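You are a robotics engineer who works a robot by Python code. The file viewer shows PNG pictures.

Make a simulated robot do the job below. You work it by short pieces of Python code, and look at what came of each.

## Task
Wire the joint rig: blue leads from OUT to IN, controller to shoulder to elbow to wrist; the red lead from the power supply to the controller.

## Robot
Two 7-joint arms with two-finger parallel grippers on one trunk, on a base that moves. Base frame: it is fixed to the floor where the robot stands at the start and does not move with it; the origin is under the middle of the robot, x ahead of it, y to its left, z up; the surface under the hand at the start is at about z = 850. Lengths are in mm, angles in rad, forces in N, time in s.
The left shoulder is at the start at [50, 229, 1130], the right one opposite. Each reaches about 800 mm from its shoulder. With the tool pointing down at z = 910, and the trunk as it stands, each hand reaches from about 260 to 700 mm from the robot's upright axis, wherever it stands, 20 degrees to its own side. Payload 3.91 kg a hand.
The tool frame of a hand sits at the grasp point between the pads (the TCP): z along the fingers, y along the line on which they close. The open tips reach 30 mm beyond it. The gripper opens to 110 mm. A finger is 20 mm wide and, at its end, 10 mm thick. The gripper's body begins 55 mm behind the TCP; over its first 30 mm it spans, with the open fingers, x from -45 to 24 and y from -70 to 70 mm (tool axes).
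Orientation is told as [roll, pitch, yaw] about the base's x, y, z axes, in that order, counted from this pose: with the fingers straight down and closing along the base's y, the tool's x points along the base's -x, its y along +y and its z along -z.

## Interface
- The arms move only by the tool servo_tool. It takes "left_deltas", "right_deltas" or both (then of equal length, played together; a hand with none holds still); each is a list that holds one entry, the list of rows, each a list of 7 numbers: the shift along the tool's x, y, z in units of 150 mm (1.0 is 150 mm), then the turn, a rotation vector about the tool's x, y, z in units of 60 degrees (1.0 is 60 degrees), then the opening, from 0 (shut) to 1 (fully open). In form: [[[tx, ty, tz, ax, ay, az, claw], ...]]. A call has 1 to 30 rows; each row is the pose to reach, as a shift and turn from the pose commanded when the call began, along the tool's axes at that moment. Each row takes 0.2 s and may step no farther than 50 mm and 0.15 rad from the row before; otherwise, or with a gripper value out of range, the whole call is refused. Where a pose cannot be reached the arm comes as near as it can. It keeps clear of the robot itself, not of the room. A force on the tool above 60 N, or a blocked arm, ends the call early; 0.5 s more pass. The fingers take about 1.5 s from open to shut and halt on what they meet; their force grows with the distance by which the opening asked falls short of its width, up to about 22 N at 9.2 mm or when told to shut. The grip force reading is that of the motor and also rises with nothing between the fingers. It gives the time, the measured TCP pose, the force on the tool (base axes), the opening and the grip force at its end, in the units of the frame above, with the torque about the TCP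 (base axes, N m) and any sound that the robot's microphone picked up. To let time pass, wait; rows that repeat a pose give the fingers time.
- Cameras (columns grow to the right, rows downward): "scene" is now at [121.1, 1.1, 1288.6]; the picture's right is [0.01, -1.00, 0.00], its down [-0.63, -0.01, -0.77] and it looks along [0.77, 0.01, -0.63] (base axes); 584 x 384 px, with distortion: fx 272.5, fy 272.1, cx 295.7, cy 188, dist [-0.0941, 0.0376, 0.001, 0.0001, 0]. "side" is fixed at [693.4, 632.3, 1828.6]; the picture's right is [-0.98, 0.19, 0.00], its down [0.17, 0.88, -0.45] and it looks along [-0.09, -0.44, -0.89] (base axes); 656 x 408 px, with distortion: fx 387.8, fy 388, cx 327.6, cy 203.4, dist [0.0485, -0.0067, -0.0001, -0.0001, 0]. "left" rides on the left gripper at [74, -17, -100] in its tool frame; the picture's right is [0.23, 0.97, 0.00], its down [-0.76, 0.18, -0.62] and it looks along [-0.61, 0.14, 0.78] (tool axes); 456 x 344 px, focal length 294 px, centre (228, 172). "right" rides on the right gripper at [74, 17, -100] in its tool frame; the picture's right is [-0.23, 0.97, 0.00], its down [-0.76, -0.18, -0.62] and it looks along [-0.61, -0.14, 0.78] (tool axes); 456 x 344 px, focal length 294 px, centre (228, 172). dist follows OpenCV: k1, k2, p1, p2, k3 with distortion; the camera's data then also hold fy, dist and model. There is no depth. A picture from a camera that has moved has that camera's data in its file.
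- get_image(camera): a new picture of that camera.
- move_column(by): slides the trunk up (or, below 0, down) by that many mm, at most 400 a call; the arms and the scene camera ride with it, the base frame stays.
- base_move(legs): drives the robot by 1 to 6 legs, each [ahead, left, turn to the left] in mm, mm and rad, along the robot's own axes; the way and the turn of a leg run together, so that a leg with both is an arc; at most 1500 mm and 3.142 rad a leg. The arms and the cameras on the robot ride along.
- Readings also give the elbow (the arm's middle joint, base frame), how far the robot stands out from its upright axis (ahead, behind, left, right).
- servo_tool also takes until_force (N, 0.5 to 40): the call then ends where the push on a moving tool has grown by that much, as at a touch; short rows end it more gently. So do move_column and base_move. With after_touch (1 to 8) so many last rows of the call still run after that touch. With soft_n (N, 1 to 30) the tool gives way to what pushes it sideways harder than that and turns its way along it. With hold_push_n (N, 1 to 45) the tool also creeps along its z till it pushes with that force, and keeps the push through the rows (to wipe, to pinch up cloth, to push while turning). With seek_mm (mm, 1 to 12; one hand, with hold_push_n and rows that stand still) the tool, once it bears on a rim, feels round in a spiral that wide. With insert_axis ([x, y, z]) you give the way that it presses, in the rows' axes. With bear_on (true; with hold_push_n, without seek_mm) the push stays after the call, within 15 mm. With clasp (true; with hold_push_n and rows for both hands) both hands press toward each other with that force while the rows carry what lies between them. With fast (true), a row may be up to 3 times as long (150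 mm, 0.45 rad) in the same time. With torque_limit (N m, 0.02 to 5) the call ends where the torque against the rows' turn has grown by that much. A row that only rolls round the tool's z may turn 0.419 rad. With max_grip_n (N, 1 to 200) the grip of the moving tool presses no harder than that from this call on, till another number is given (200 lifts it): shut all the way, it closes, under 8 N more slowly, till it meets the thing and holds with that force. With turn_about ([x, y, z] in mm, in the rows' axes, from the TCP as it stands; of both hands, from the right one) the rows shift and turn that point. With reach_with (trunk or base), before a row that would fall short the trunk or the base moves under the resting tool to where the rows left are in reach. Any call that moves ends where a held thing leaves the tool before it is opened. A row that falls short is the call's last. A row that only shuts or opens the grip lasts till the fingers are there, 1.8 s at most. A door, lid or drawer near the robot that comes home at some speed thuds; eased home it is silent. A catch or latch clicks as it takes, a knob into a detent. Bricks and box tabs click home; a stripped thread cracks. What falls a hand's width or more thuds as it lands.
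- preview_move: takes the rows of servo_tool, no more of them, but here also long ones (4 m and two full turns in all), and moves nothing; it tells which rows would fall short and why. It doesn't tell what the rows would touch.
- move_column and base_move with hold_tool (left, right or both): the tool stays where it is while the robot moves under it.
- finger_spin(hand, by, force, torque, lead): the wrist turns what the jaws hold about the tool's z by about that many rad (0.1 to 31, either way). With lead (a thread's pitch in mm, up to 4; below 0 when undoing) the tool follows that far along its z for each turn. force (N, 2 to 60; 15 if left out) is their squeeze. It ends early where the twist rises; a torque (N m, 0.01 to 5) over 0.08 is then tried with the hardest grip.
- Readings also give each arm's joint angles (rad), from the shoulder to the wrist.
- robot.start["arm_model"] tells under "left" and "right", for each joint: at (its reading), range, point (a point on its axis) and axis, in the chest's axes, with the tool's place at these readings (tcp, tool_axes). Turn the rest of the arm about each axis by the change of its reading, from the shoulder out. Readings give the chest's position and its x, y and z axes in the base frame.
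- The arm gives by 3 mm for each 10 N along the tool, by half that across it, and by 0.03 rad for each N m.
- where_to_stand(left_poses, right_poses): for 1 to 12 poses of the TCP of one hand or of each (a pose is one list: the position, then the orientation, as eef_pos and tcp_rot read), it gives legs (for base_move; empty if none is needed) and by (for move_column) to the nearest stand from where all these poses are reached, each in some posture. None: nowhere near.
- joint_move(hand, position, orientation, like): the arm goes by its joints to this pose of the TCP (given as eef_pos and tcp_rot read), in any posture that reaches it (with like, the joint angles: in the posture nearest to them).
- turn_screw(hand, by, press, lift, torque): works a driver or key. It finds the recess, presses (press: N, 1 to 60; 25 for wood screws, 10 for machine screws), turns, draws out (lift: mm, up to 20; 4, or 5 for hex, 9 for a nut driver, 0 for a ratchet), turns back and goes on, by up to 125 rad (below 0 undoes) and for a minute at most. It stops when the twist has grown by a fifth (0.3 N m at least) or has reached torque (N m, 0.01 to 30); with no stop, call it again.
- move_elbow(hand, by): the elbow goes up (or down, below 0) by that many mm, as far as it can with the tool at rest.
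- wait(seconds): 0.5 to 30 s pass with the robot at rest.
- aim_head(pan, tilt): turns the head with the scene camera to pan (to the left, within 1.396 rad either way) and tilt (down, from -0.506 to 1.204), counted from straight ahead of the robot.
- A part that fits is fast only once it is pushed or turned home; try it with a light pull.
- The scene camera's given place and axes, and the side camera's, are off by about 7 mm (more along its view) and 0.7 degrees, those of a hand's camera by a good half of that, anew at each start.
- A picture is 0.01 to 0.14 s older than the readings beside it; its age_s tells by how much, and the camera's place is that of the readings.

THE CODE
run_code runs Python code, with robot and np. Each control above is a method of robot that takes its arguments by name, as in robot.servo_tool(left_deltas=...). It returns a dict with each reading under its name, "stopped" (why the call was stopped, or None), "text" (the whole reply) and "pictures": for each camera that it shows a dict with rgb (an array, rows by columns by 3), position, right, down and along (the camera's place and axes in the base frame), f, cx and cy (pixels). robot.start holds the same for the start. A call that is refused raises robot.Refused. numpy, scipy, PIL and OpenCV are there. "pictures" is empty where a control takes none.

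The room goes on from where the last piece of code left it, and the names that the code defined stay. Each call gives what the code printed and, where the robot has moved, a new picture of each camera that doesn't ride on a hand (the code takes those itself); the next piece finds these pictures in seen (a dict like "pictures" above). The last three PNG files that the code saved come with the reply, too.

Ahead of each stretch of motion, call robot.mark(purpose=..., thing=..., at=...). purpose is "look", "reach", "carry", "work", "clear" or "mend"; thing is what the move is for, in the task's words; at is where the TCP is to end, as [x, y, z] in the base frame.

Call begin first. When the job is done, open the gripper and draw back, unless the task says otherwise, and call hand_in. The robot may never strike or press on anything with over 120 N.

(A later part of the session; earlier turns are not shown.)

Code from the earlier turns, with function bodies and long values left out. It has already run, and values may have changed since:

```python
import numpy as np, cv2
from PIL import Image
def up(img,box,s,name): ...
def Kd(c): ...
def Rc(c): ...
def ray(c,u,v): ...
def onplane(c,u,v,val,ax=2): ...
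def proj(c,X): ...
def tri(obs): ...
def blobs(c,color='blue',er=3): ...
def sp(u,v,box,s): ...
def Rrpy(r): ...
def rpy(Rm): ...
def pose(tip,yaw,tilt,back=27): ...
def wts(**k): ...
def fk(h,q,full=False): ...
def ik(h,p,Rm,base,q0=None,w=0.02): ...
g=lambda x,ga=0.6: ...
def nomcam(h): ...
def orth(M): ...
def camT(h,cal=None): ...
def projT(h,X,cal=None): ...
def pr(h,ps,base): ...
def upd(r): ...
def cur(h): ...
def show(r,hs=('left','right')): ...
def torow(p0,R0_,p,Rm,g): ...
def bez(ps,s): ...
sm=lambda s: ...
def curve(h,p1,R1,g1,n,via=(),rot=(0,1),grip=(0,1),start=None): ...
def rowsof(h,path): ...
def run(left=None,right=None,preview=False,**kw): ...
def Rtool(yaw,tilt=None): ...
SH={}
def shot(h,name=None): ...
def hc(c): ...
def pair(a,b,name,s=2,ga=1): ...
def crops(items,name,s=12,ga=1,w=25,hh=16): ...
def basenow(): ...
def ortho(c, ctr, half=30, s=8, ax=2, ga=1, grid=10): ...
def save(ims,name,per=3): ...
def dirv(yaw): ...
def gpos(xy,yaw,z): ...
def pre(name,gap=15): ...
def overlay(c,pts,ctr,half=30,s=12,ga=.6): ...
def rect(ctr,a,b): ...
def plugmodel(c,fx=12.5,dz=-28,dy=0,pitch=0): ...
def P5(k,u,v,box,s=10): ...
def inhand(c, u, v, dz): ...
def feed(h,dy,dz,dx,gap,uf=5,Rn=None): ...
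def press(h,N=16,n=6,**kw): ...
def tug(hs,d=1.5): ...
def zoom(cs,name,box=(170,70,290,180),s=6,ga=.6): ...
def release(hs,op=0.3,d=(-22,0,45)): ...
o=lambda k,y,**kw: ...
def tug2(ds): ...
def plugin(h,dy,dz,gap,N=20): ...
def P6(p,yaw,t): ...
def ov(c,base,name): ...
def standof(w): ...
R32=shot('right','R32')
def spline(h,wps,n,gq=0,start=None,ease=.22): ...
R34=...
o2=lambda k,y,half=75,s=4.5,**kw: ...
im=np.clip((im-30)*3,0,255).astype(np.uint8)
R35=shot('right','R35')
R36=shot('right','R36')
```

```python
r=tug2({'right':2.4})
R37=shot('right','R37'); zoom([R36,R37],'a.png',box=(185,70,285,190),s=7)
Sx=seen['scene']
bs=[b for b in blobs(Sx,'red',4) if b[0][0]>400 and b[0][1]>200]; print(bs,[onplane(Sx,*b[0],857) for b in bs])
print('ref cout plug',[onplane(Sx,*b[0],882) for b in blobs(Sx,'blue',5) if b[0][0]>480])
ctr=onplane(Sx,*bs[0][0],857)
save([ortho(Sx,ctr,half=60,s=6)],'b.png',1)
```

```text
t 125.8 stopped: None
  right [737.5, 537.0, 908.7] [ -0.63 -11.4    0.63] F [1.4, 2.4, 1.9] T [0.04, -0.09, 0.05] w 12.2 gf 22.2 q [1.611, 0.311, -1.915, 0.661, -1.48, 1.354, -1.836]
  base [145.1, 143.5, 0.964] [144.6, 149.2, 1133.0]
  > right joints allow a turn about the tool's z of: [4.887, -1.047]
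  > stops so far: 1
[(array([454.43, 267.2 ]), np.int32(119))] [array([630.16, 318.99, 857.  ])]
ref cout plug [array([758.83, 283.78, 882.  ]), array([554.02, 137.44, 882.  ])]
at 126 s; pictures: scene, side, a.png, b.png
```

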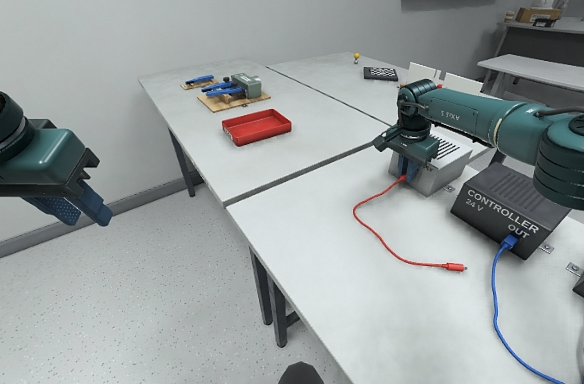

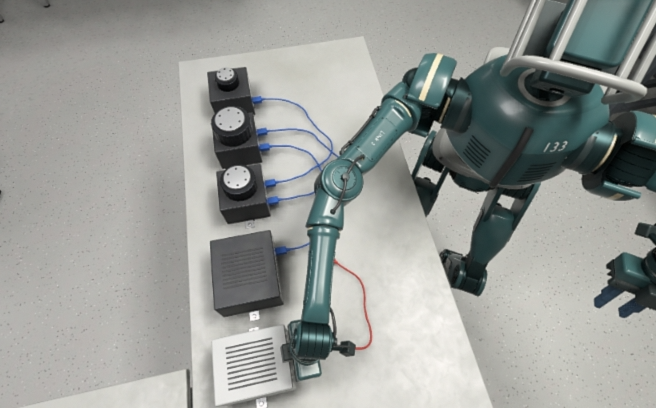

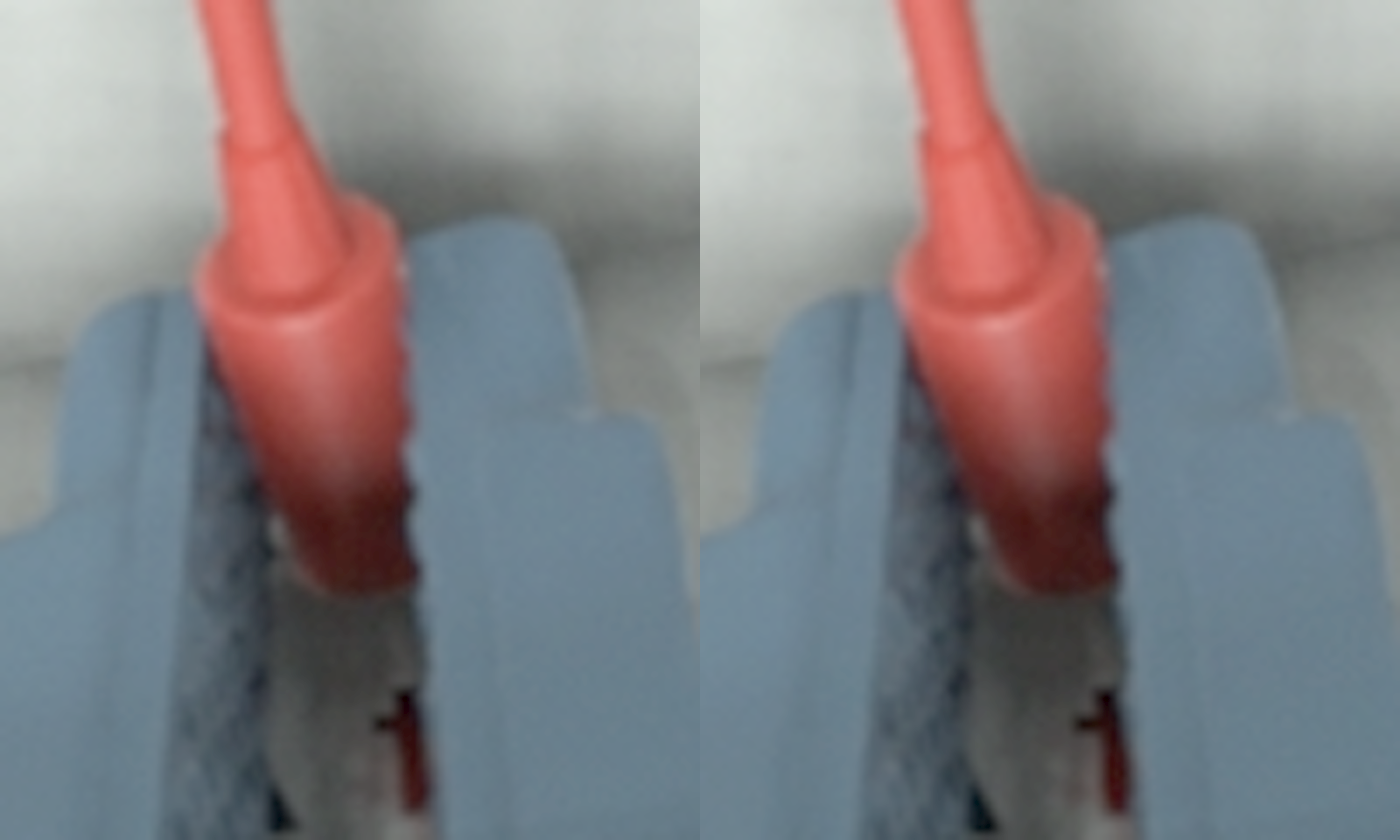

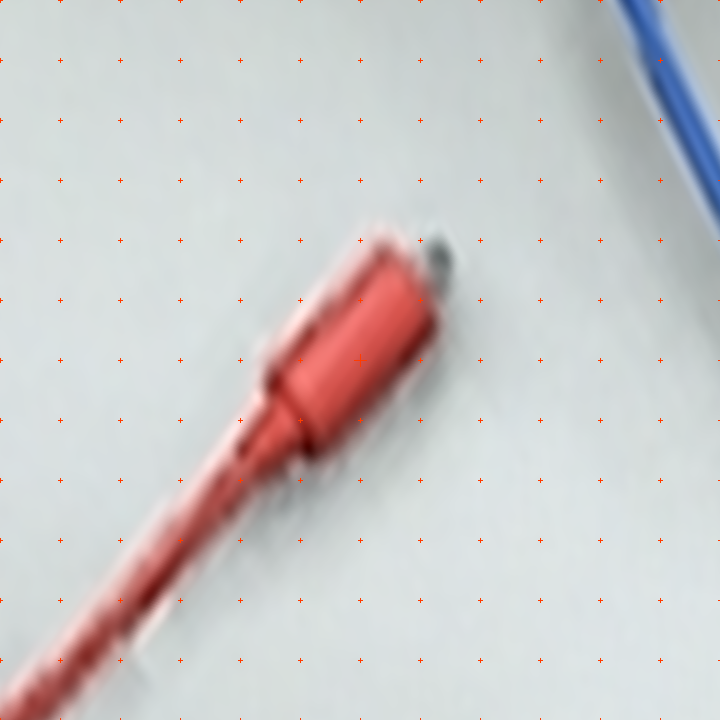

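```python
r=release(['right'],op=0.27)
if r['stopped'] is None:
    R38=shot('right','R38'); up(g(R38['rgb'],.8),(0,0,456,260),3,'c.png')
    yr=-41; g2=np.array([622,317,914.])-9*dirv(yr)
    path=curve('right',g2,Rtool(yr),0.27,12,via=[[630,400,985]],rot=(0,.9))
    r=run(right=path,preview=True)
    if 'every row' in r['text']:
        robot.mark(purpose='reach',thing='free plug of the red lead',at=[float(x) for x in g2])
        run(right=path)
        R39=shot('right','R39'); up(g(R39['rgb'],.7),(0,0,456,260),3,'a.png')
        save([ortho(hc(R39),(622,317,856.3),half=40,s=10,ga=.8)],'b.png',1)
```

```text
t 127.7 stopped: None
  right [717.0, 539.1, 952.6] [ -0.97 -11.17   0.57] F [-0.4, -0.5, 0.0] T [-0.02, 0.01, -0.01] w 29.7 gf 0.0 q [1.703, 0.34, -1.902, 0.792, -1.475, 1.436, -1.756]
  base [145.0, 143.5, 0.964] [144.7, 149.1, 1132.9]
  > right joints allow a turn about the tool's z of: [4.712, -1.222]
  > stops so far: 1
every row is in reach
t 130.4 stopped: None
  right [613.3, 320.9, 913.4] [  0.   -14.78 -40.91] F [0.0, -0.6, 0.0] T [0.0, 0.02, 0.02] w 29.7 gf 0.1 q [1.897, 0.925, -2.086, 1.988, -1.607, 1.496, -0.45]
  base [145.0, 143.5, 0.964] [144.6, 149.6, 1131.2]
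  > right joints allow a turn about the tool's z of: [3.316, -2.443]
  > stops so far: 1
at 130 s; pictures: scene, side, c.png, a.png, b.png
```

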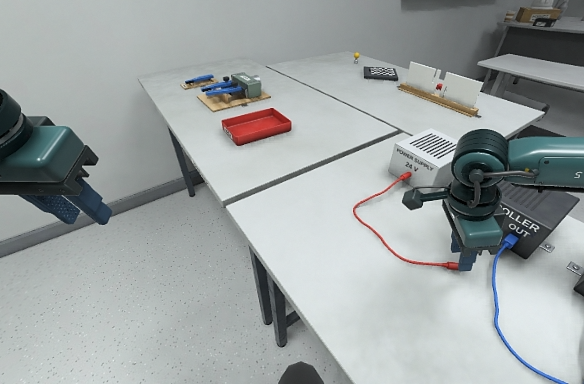

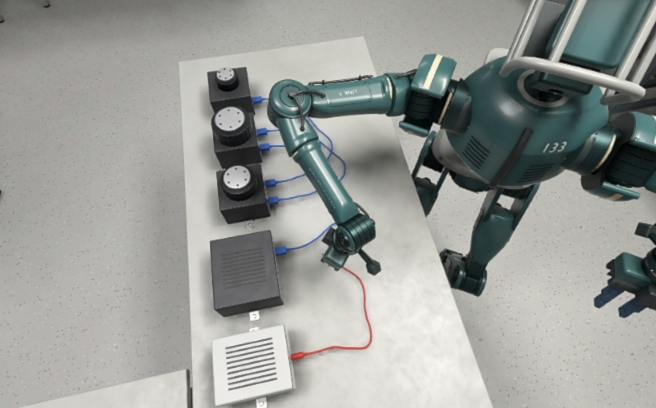

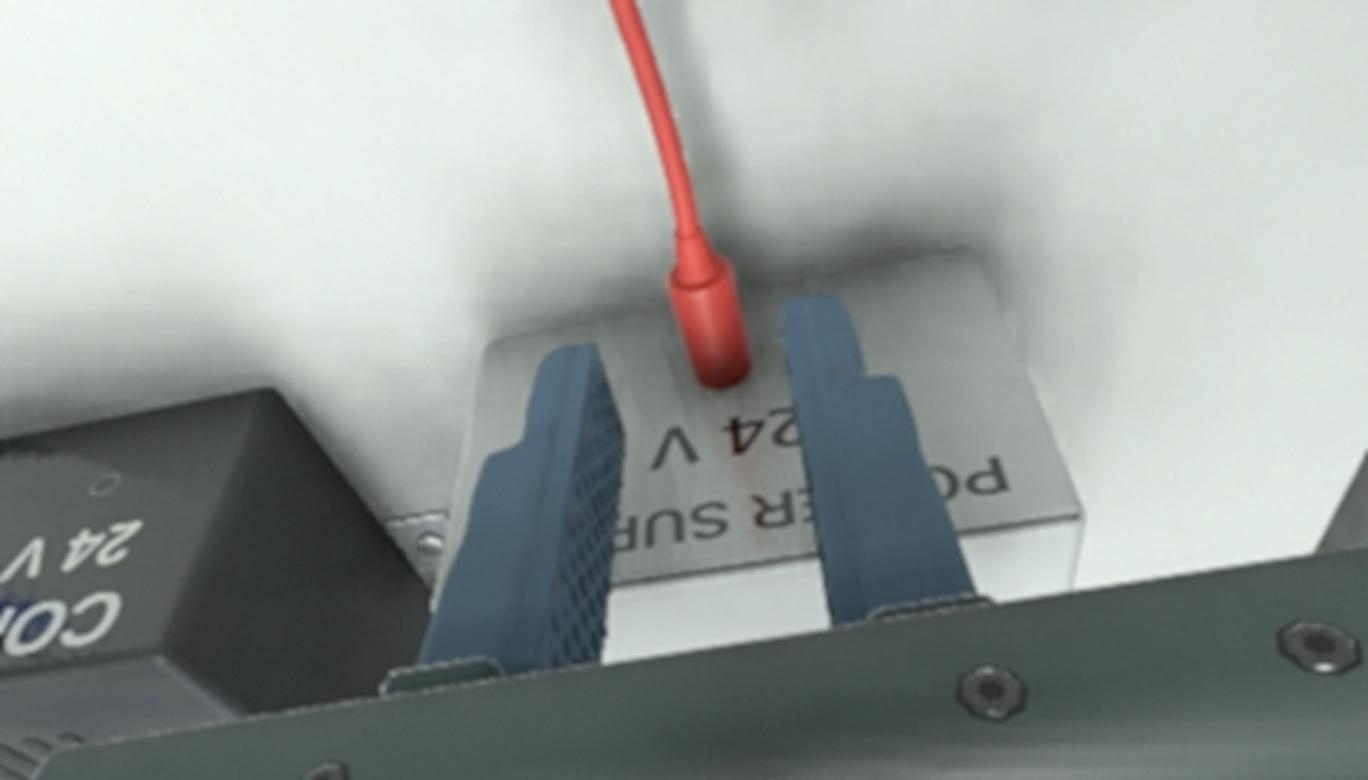

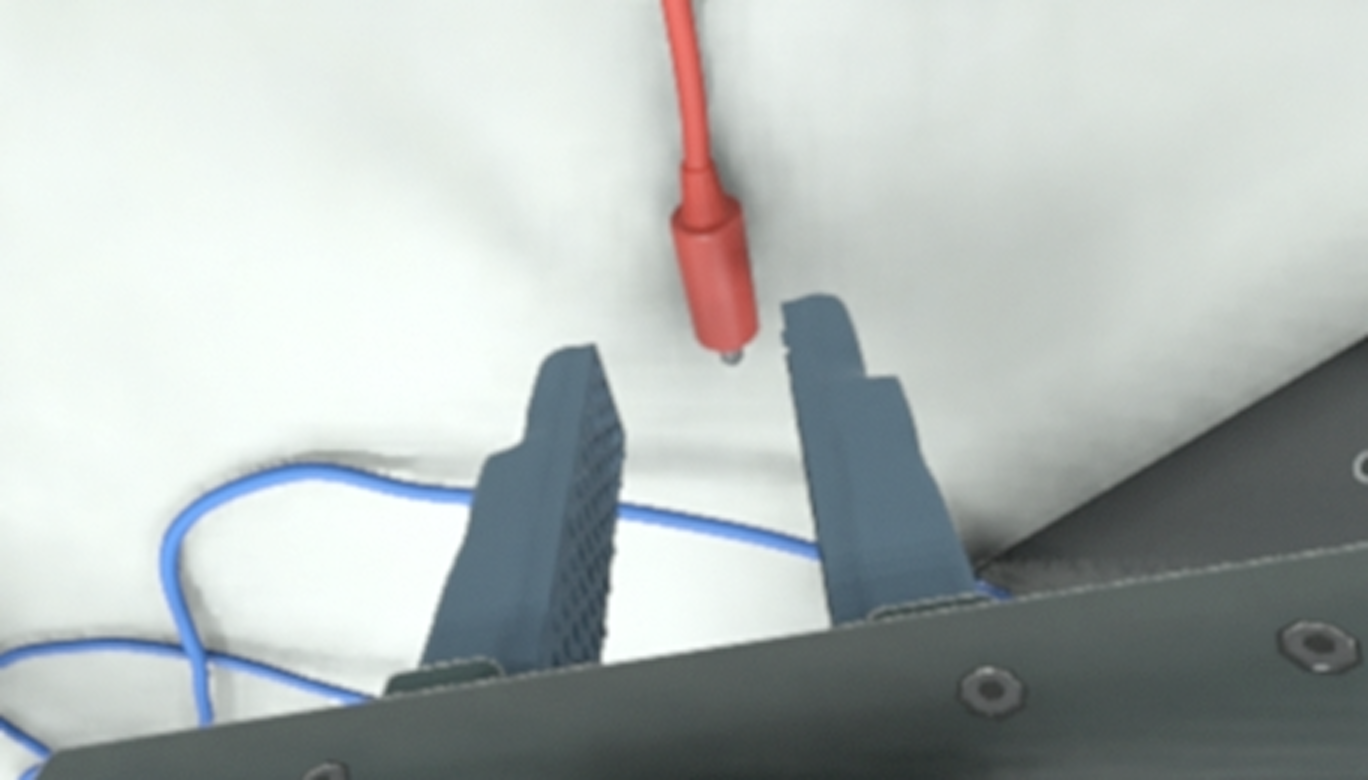

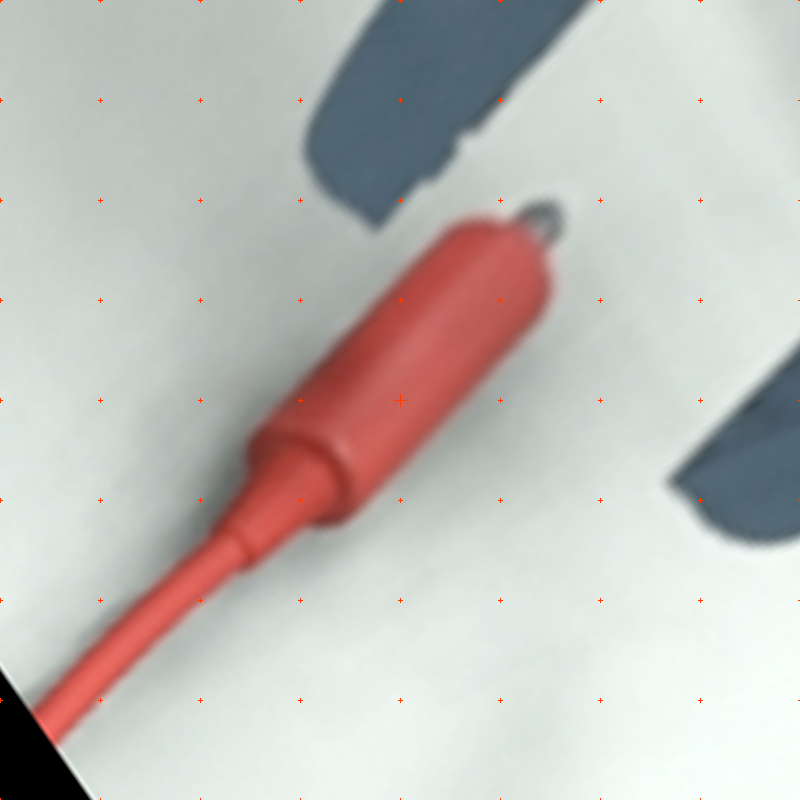

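```python
yr=-43.8; gr=np.array([617.7,323.6,882.0])
robot.mark(purpose='reach',thing='free plug of the red lead',at=[float(x) for x in gr])
run(right=curve('right',gr,Rtool(yr),0.21,5,via=[[617.7,323.6,900]])+[(gr,Rtool(yr),0)])
R40=shot('right','R40'); zoom([R32,R40],'a.png',box=(185,70,285,190),s=7)
save([ortho(hc(SH[k]),(759,371.5,880),half=15,s=14,ax=0,ga=.5,grid=5) for k in('L5','L11','R34','R35','R38','R39')],'b.png')
```

```text
t 132.3 stopped: None
  right [617.9, 324.5, 883.4] [ -0.17 -14.9  -43.66] F [0.2, -0.5, -0.2] T [-0.01, -0.01, -0.01] w 12.9 gf 21.9 q [1.824, 0.902, -2.103, 1.937, -1.646, 1.445, -0.408]
  base [145.0, 143.5, 0.964] [144.6, 149.6, 1131.2]
  > right joints allow a turn about the tool's z of: [3.316, -2.618]
  > stops so far: 1
at 132 s; pictures: scene, side, a.png, b.png
```

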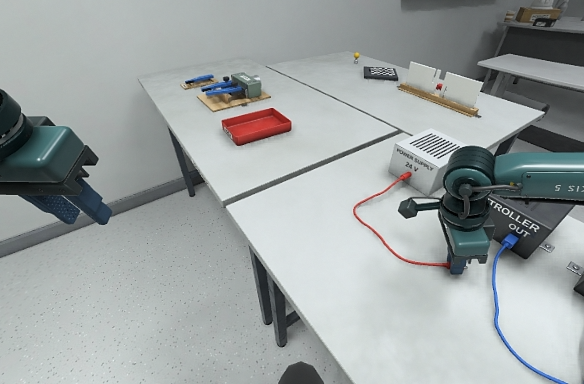

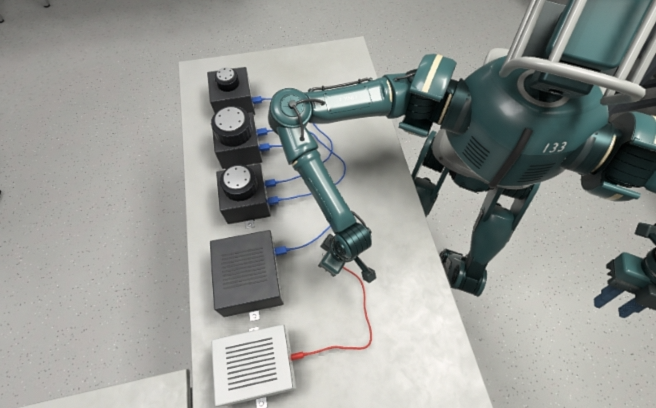

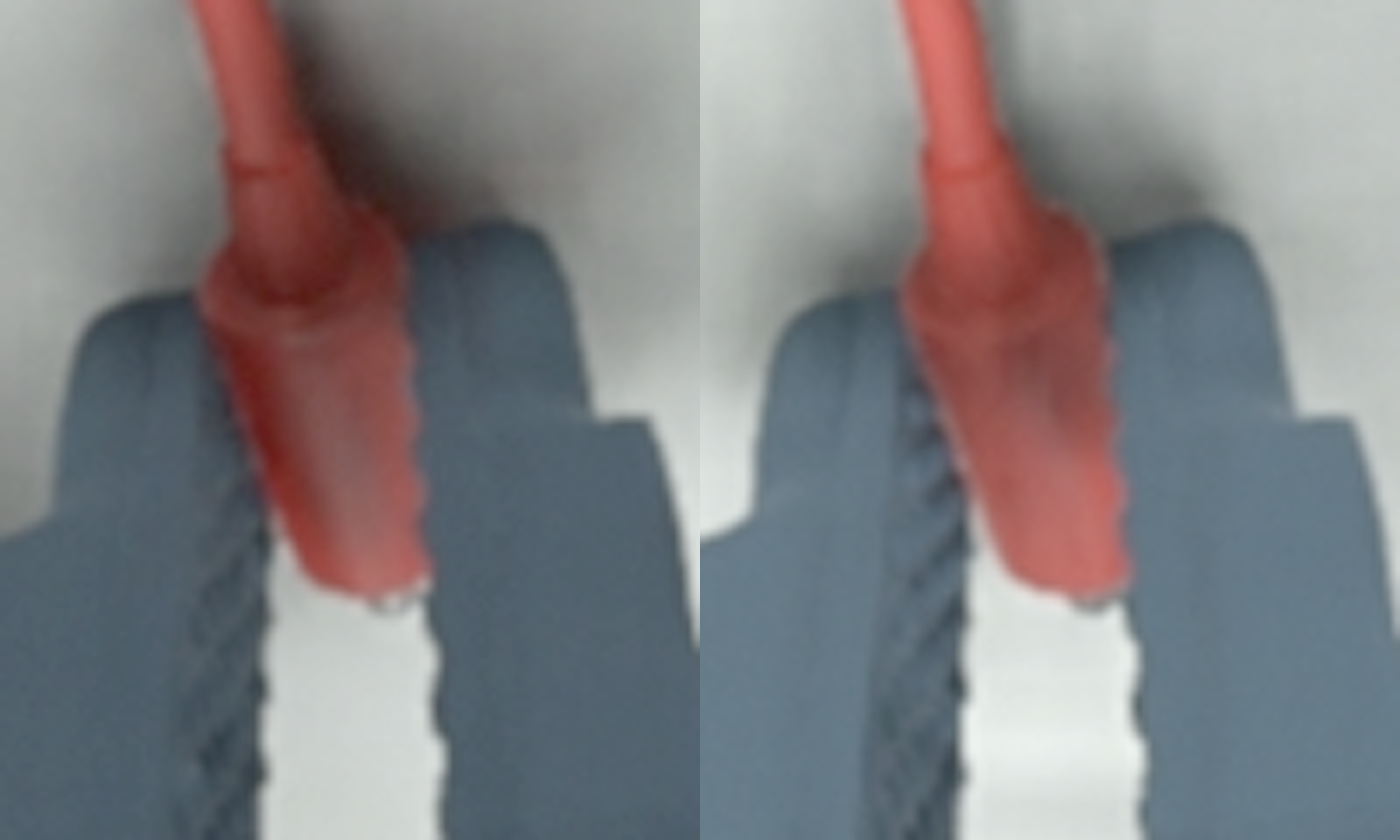

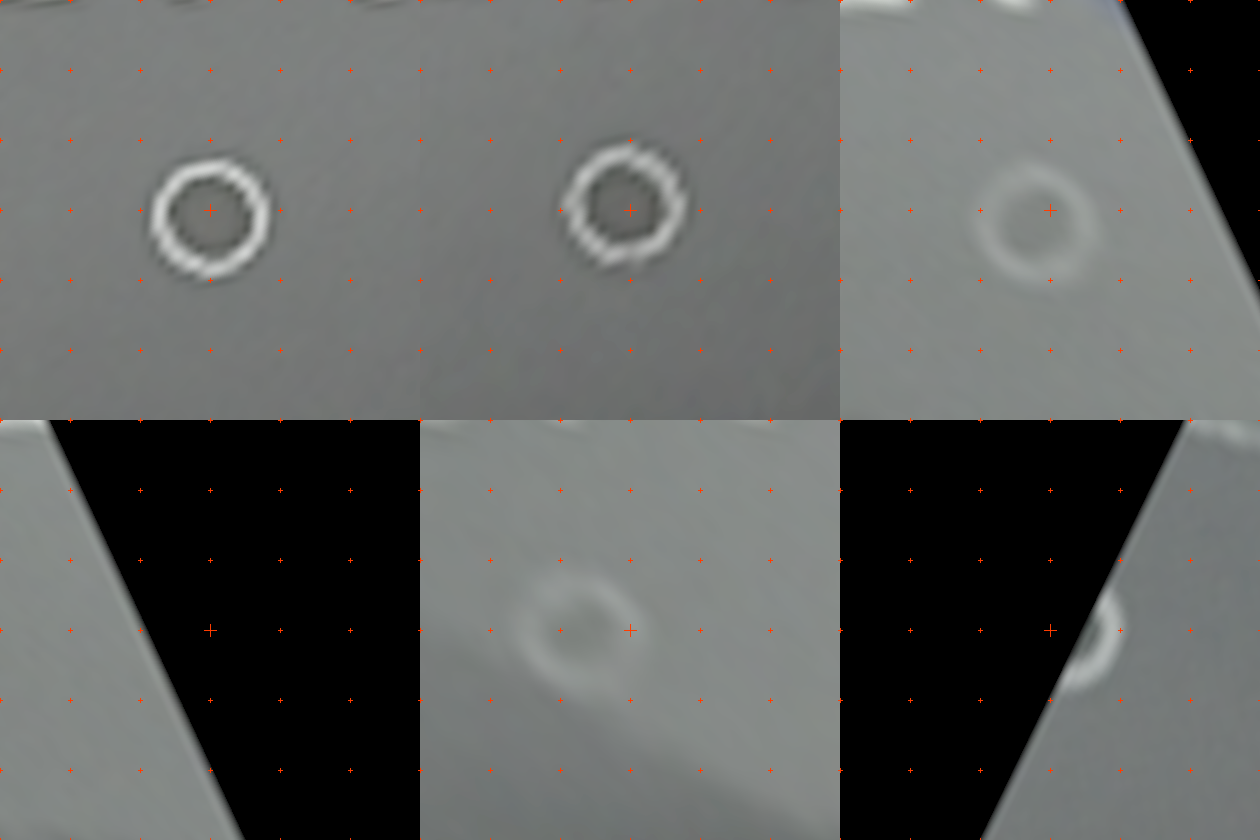

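```python
a=np.array([712,375.0,907.2])
path=curve('right',a,Rtool(0),0,12,via=[[625,330,915],[665,376,910]],rot=(.1,.92))
r=run(right=path,preview=True)
if 'every row' in r['text']:
    robot.mark(purpose='carry',thing='red lead to the controller',at=[float(x) for x in a])
    run(right=path)
    R41=shot('right','R41'); zoom([R34,R41],'a.png',box=(185,70,285,190),s=7)
    save([ortho(hc(R41),(759,371.5,880),half=15,s=20,ax=0,ga=.5,grid=5),ortho(hc(R41),(759,371.5,880),half=50,s=6,ax=0,ga=.5,grid=10)],'b.png',2)
```

```text
every row is in reach
t 135.0 stopped: None
  right [712.6, 373.3, 905.6] [  0.   -15.13  -0.23] F [0.2, -0.5, -0.9] T [0.02, 0.0, 0.01] w 12.9 gf 22.1 q [1.827, 0.911, -2.072, 1.665, -1.71, 1.295, -1.408]
  base [145.0, 143.5, 0.964] [145.9, 148.5, 1135.0]
  > right joints allow a turn about the tool's z of: [4.363, -1.571]
  > stops so far: 1
at 135 s; pictures: scene, side, a.png, b.png
```

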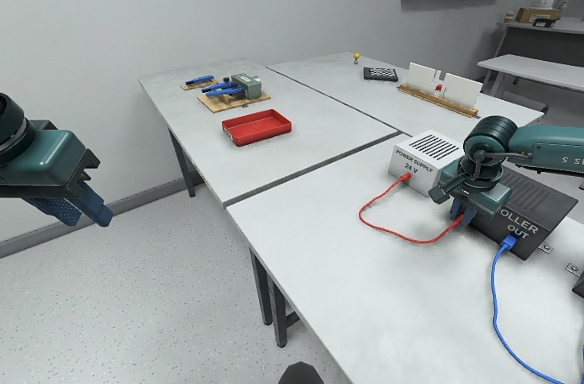

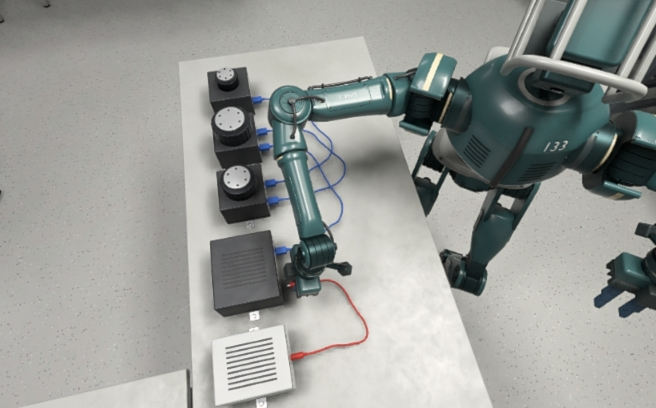

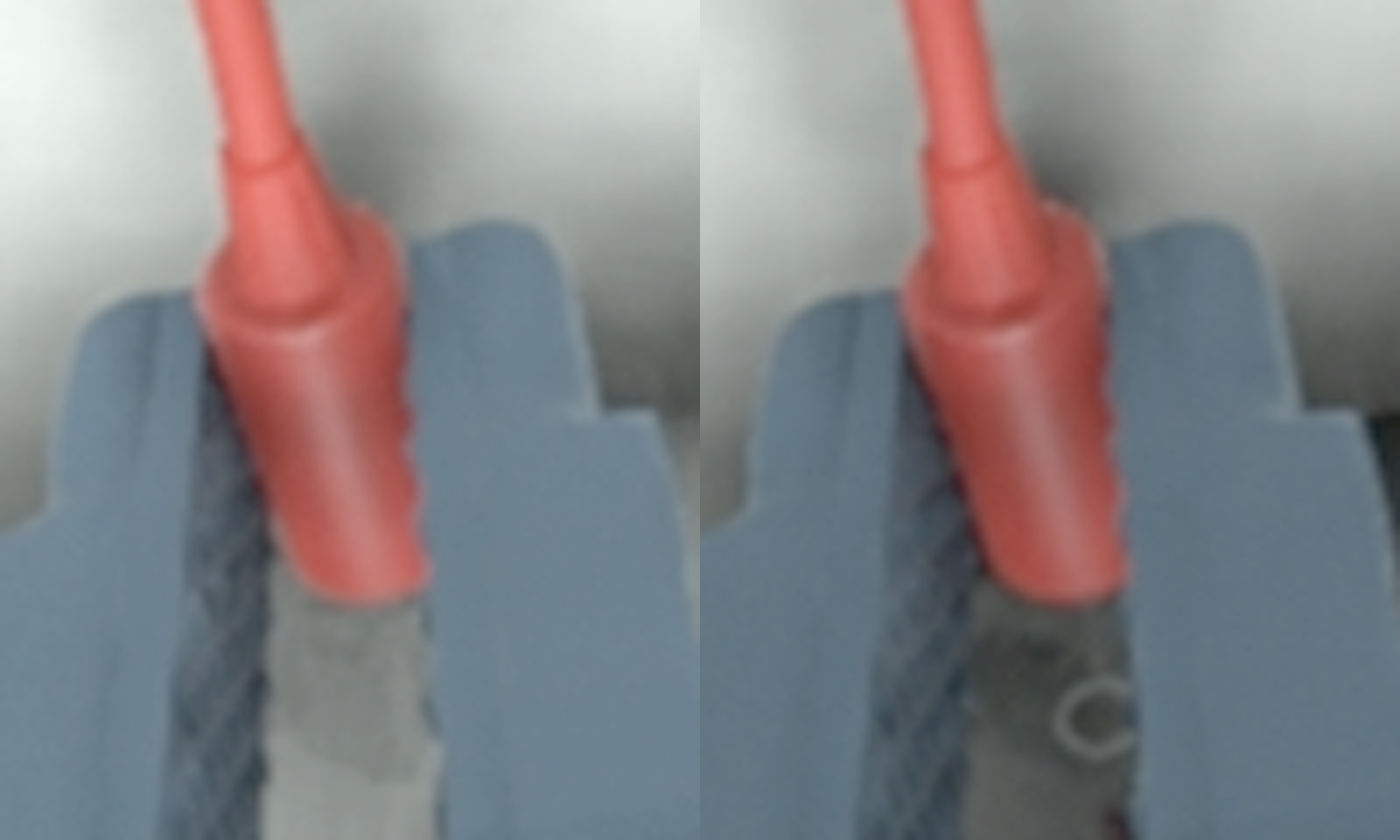

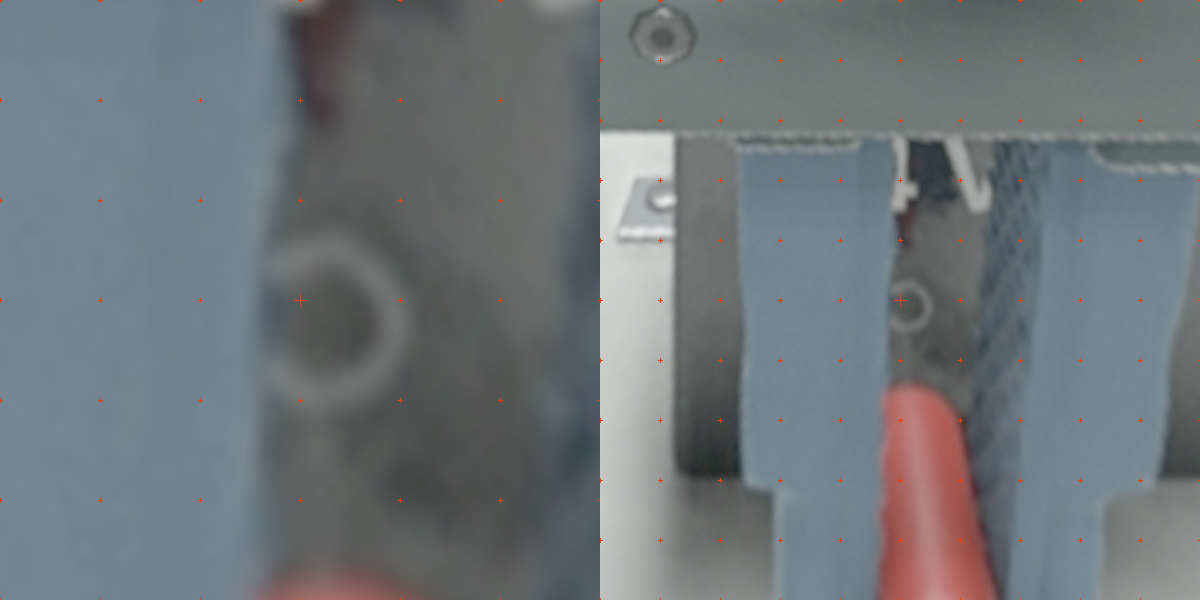

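```python
THING='plug of the red lead into the controller'
p=cur('right')[0]
r=feed('right',-2.6,-0.15,26,15.4,uf=4)
R42=shot('right','R42')
went=cur('right')[0][0]-p[0]
r=press('right',N=20,n=6) if went>18.5 else press('right',N=20,n=3,seek_mm=2)
R43=shot('right','R43'); zoom([R42,R43],'a.png',box=(185,70,285,190),s=7)
```

```text
t 136.9 stopped: stopped in row 7 (right hand): the force on the tool changed by as much as was asked; the commanded pose now lies on the row's line, as far along as the tool got
  right [728.9, 370.9, 906.8] [  0.06 -15.3   -0.17] F [0.8, 0.7, 1.2] T [0.06, -0.07, 0.03] w 12.9 gf 22.6 q [1.822, 0.922, -2.068, 1.627, -1.71, 1.29, -1.456]
  base [145.1, 143.5, 0.964] [145.7, 148.5, 1135.0]
  > right joints allow a turn about the tool's z of: [4.363, -1.396]
  > stops so far: 1
  > stopped in row 7 (right hand): the force on the tool changed by as much as was asked; the commanded pose now lies on the row's line, as far along as the tool got
moved [16.3 -2.4  1.2]
t 141.5 stopped: stopped in row 3 (right hand): it sank and bears again, or is held from two sides; the commanded pose is now the measured one
  right [741.2, 371.7, 910.0] [-0.23 -5.9   0.17] F [-3.7, -0.6, 1.3] T [0.0, -0.04, 0.01] w 12.9 gf 22.6 q [1.782, 0.922, -2.007, 1.466, -1.517, 1.314, -1.663]
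  base [145.3, 143.5, 0.964] [145.6, 148.3, 1135.0]
  > left_mean force: [0.0, 0.02, 0.1]
  > right_mean force: [-10.32, 0.29, 2.29]
  > right joints allow a turn about the tool's z of: [4.712, -1.222]
  > the right tool went since the first touch: [10.9, 0.1, 2.5]
  > heard: snap
  > stops so far: 1
  > stopped in row 3 (right hand): it sank and bears again, or is held from two sides; the commanded pose is now the measured one
moved [12.3  0.8  3.2]
at 142 s; pictures: scene, side, a.png
```

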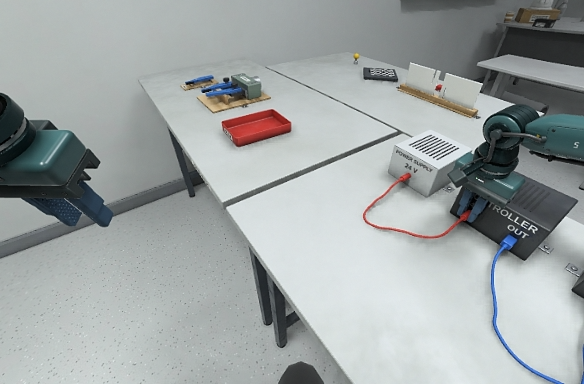

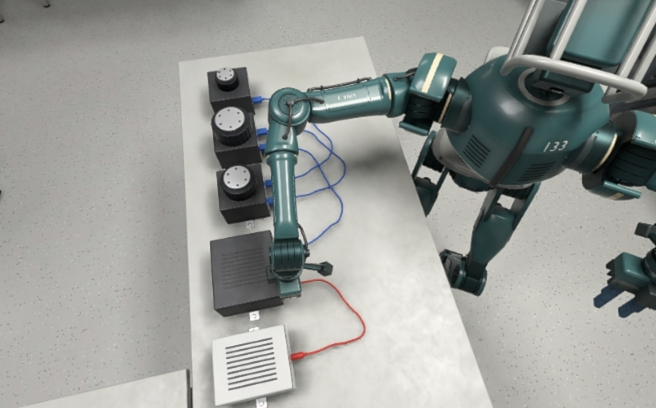

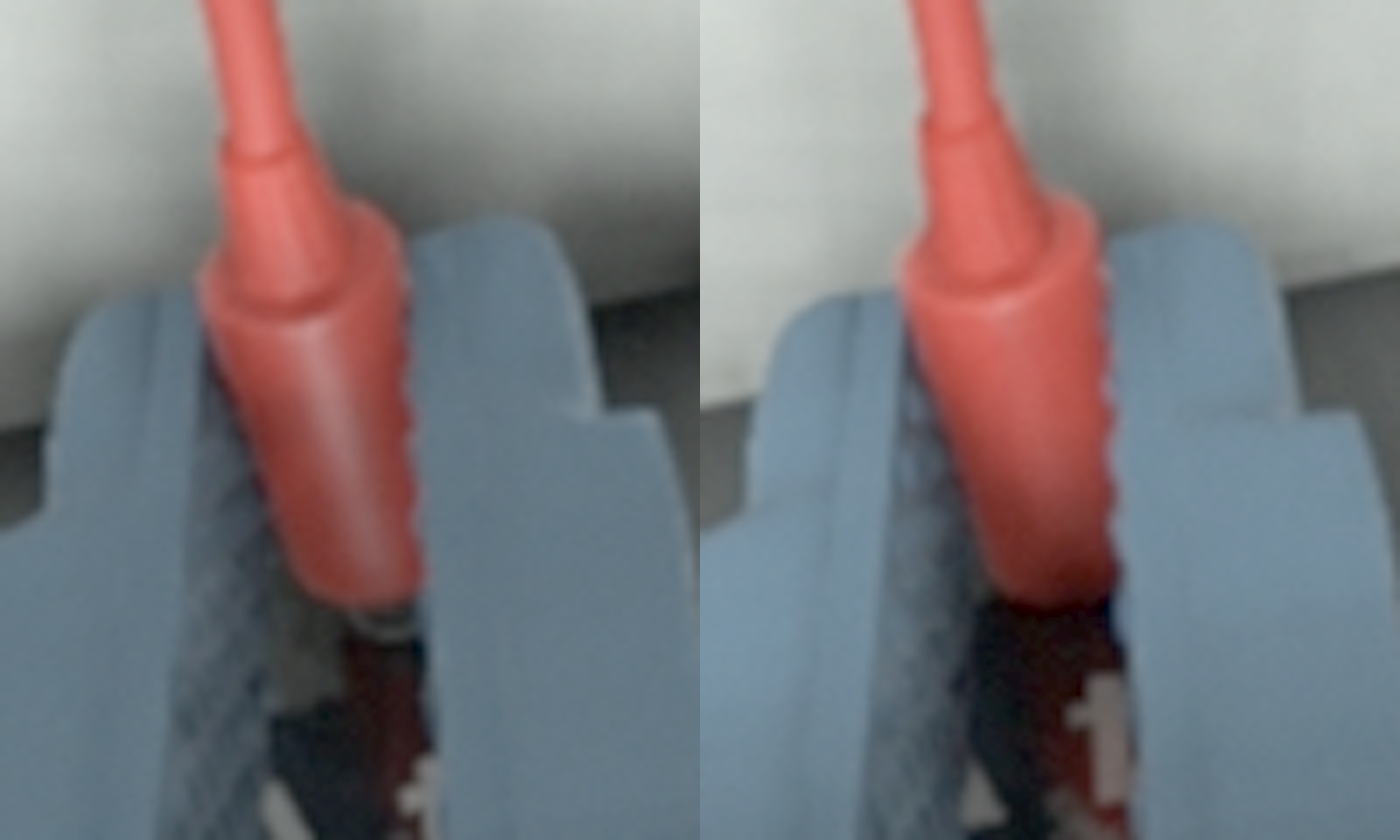

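```python
r=tug2({'right':2.8})
R44=shot('right','R44'); zoom([R43,R44],'a.png',box=(185,70,285,190),s=7)
```

```text
t 142.4 stopped: None
  right [741.0, 371.7, 909.8] [-0.29 -6.25  0.  ] F [1.6, -1.0, 2.8] T [-0.01, -0.12, -0.02] w 12.9 gf 21.7 q [1.782, 0.922, -2.007, 1.471, -1.525, 1.312, -1.655]
  base [145.1, 143.5, 0.964] [145.7, 148.3, 1135.0]
  > right joints allow a turn about the tool's z of: [4.712, -1.222]
  > stops so far: 1
at 142 s; pictures: scene, side, a.png
```

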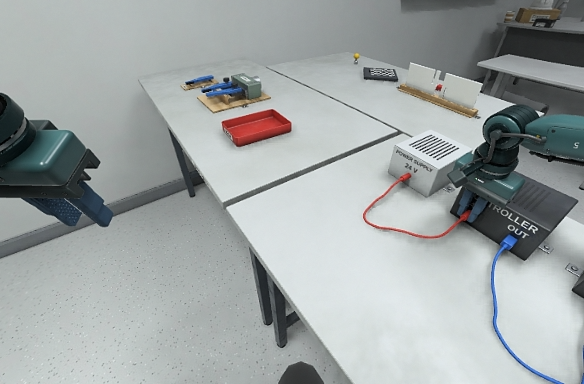

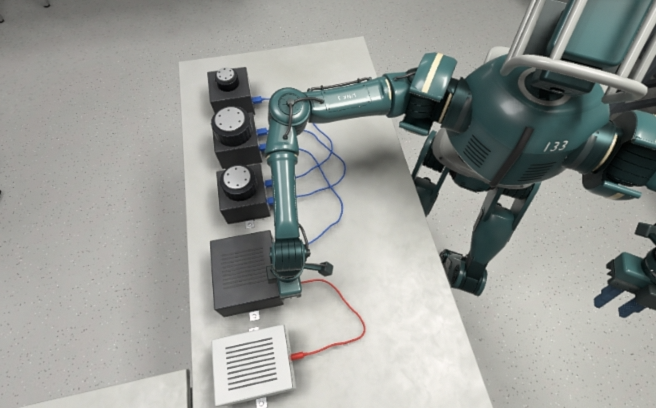

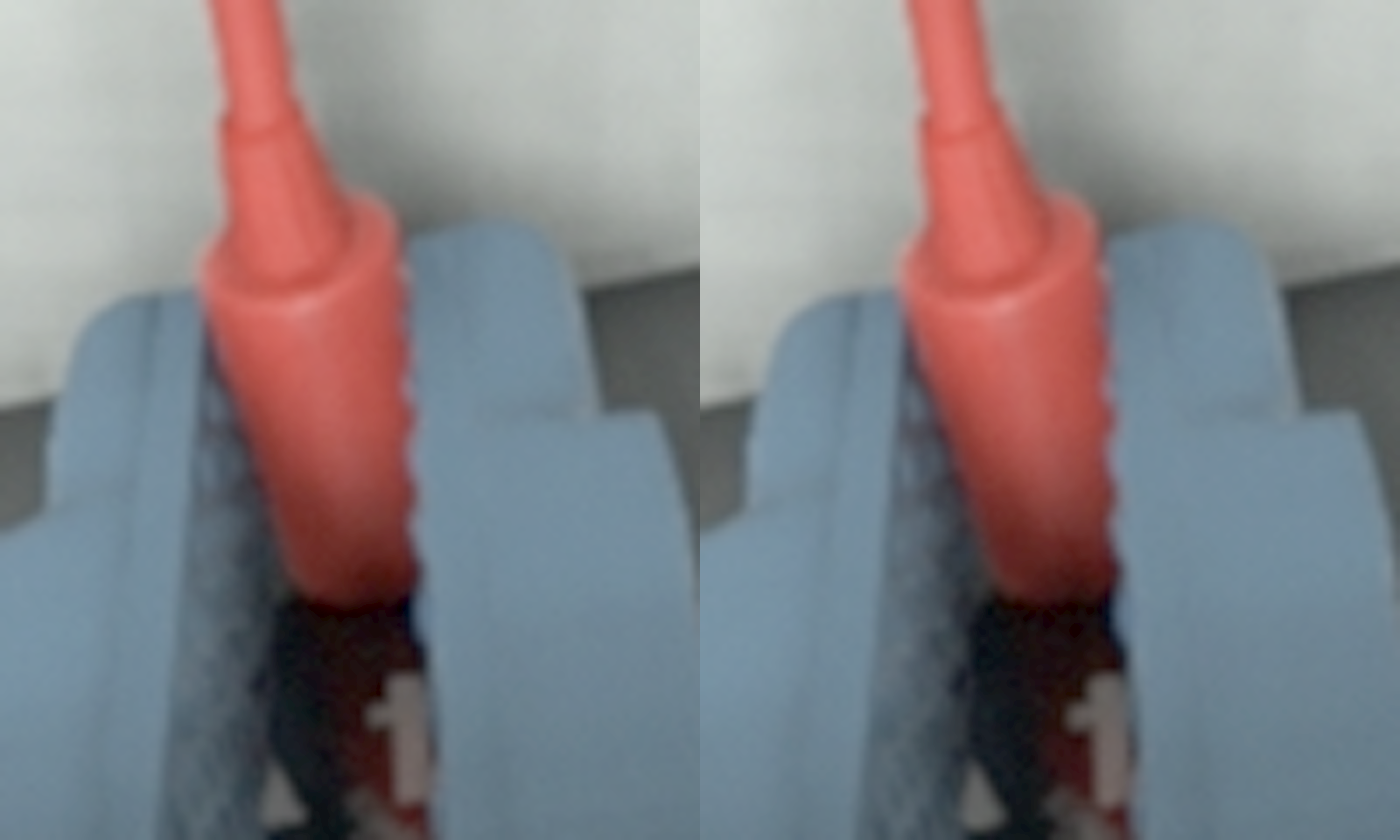

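```python
r=release(['right'],op=0.27,d=(-25,0,45))
R45=shot('right','R45'); up(g(R45['rgb'],.7),(0,0,456,260),3,'a.png')
if r['stopped'] is None:
    e=np.array([580,370,1080.])
    path=curve('right',e,Rtool(0,15),1.0,10,via=[[670,371,1030]])
    robot.mark(purpose='clear',thing='red lead',at=[float(x) for x in e])
    run(right=path)
R46=shot('right','R46'); up(g(R46['rgb'],.8),(0,0,456,260),3,'b.png')
Dn=robot.get_image(camera='side')['pictures']['side']; up(g(Dn['rgb'],.8),(190,60,400,408),3,'c.png')
```

```text
t 144.2 stopped: None
  right [714.1, 371.1, 954.0] [ 0.11 -5.79  0.  ] F [1.3, 0.0, 0.0] T [0.0, -0.01, 0.03] w 29.9 gf 0.1 q [1.868, 0.946, -1.969, 1.58, -1.501, 1.414, -1.583]
  base [145.0, 143.5, 0.964] [145.8, 148.5, 1135.0]
  > right joints allow a turn about the tool's z of: [4.538, -1.396]
  > stops so far: 1
t 146.5 stopped: None
  right [581.2, 370.0, 1079.5] [ -0.34 -14.84   0.17] F [0.4, -0.5, 0.0] T [0.02, 0.03, 0.0] w 110.1 gf 0.0 q [2.147, 0.819, -1.852, 1.936, -1.391, 1.693, -1.138]
  base [145.0, 143.5, 0.964] [145.8, 148.5, 1134.6]
  > right joints allow a turn about the tool's z of: [4.189, -1.745]
  > stops so far: 1
at 147 s; pictures: scene, side, a.png, b.png, c.png
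```

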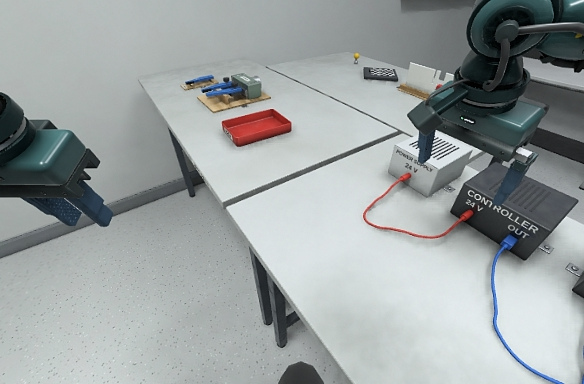

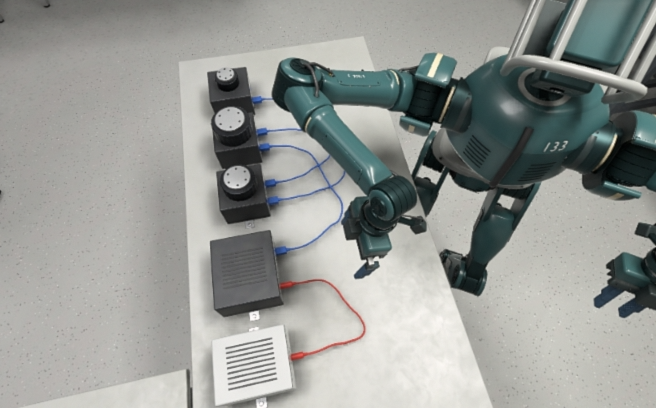

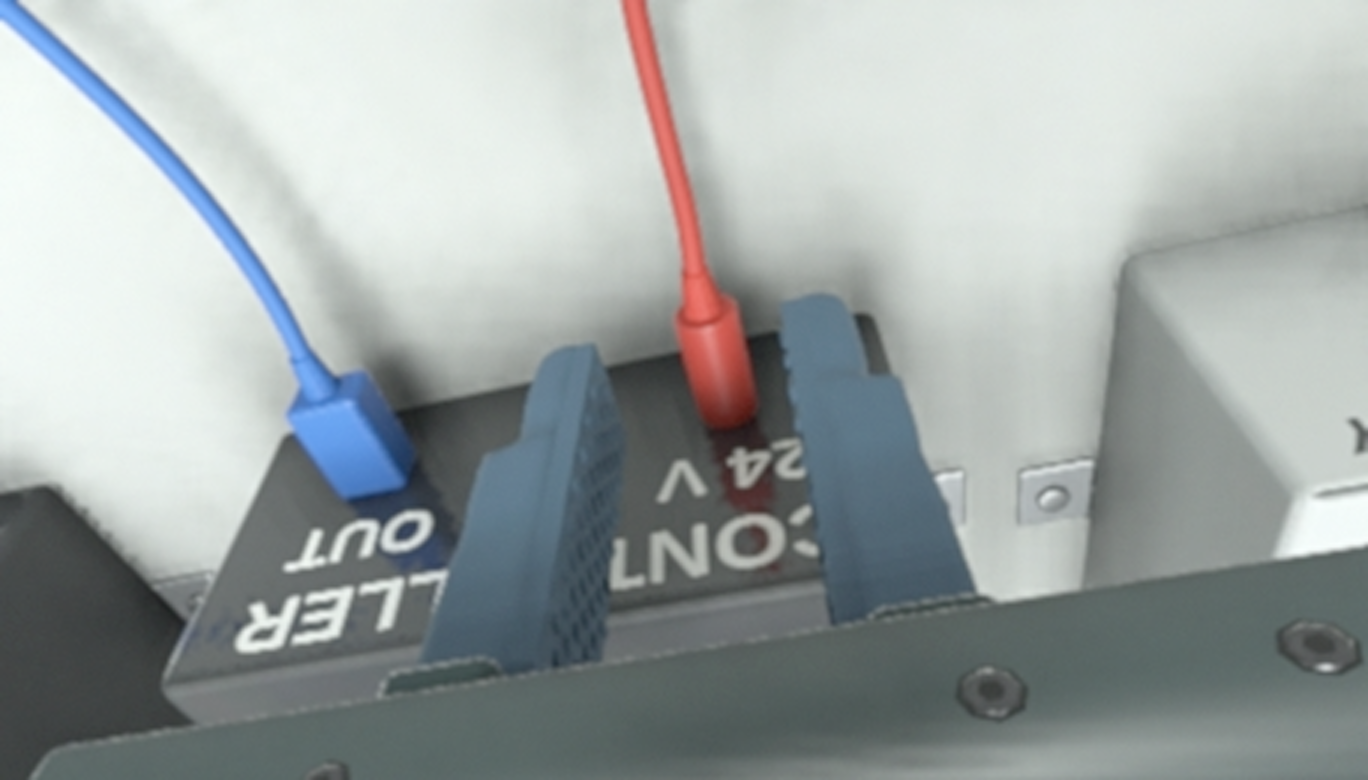

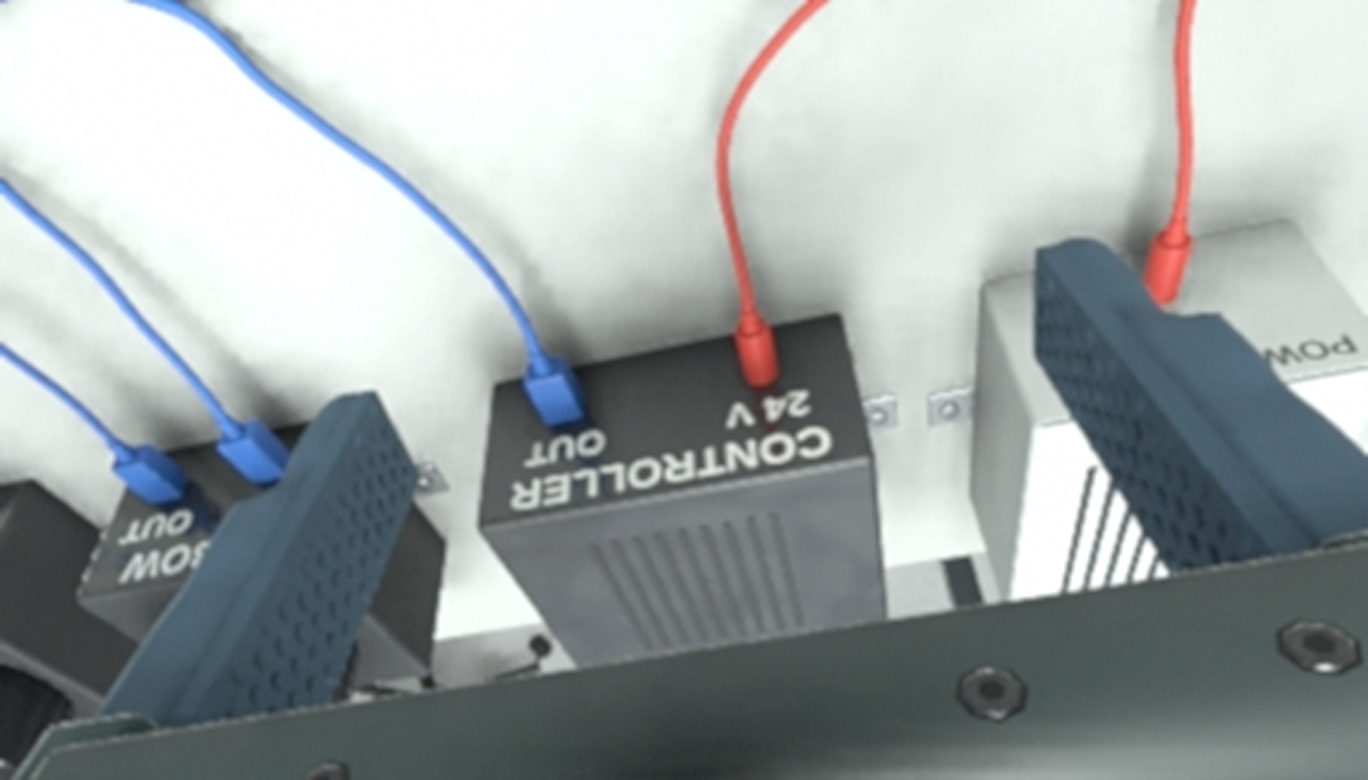

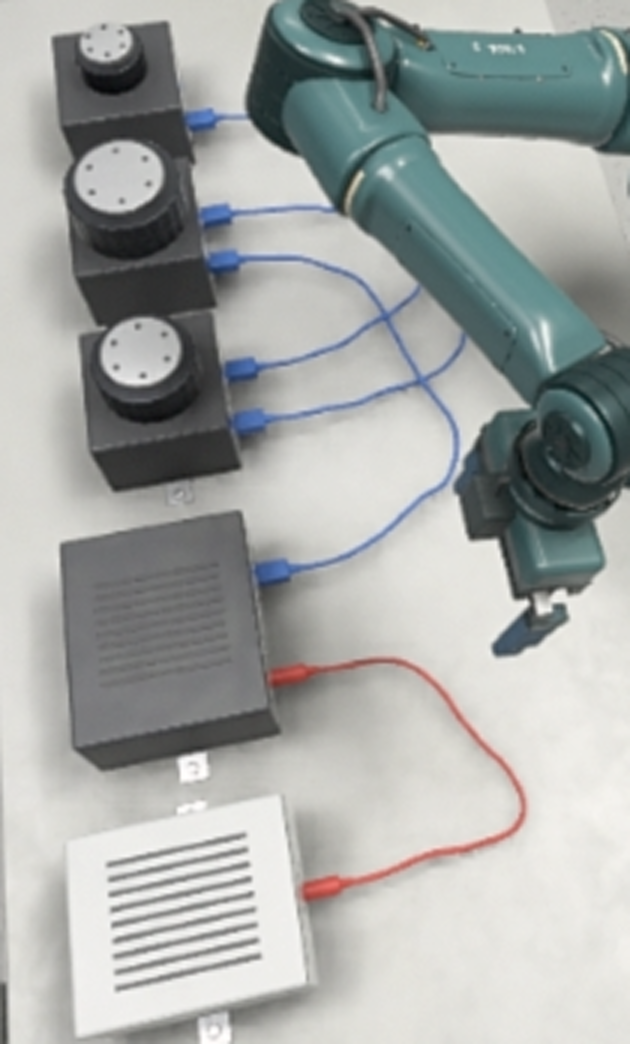

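Request:
hand_in()

```text
Handed in.
```

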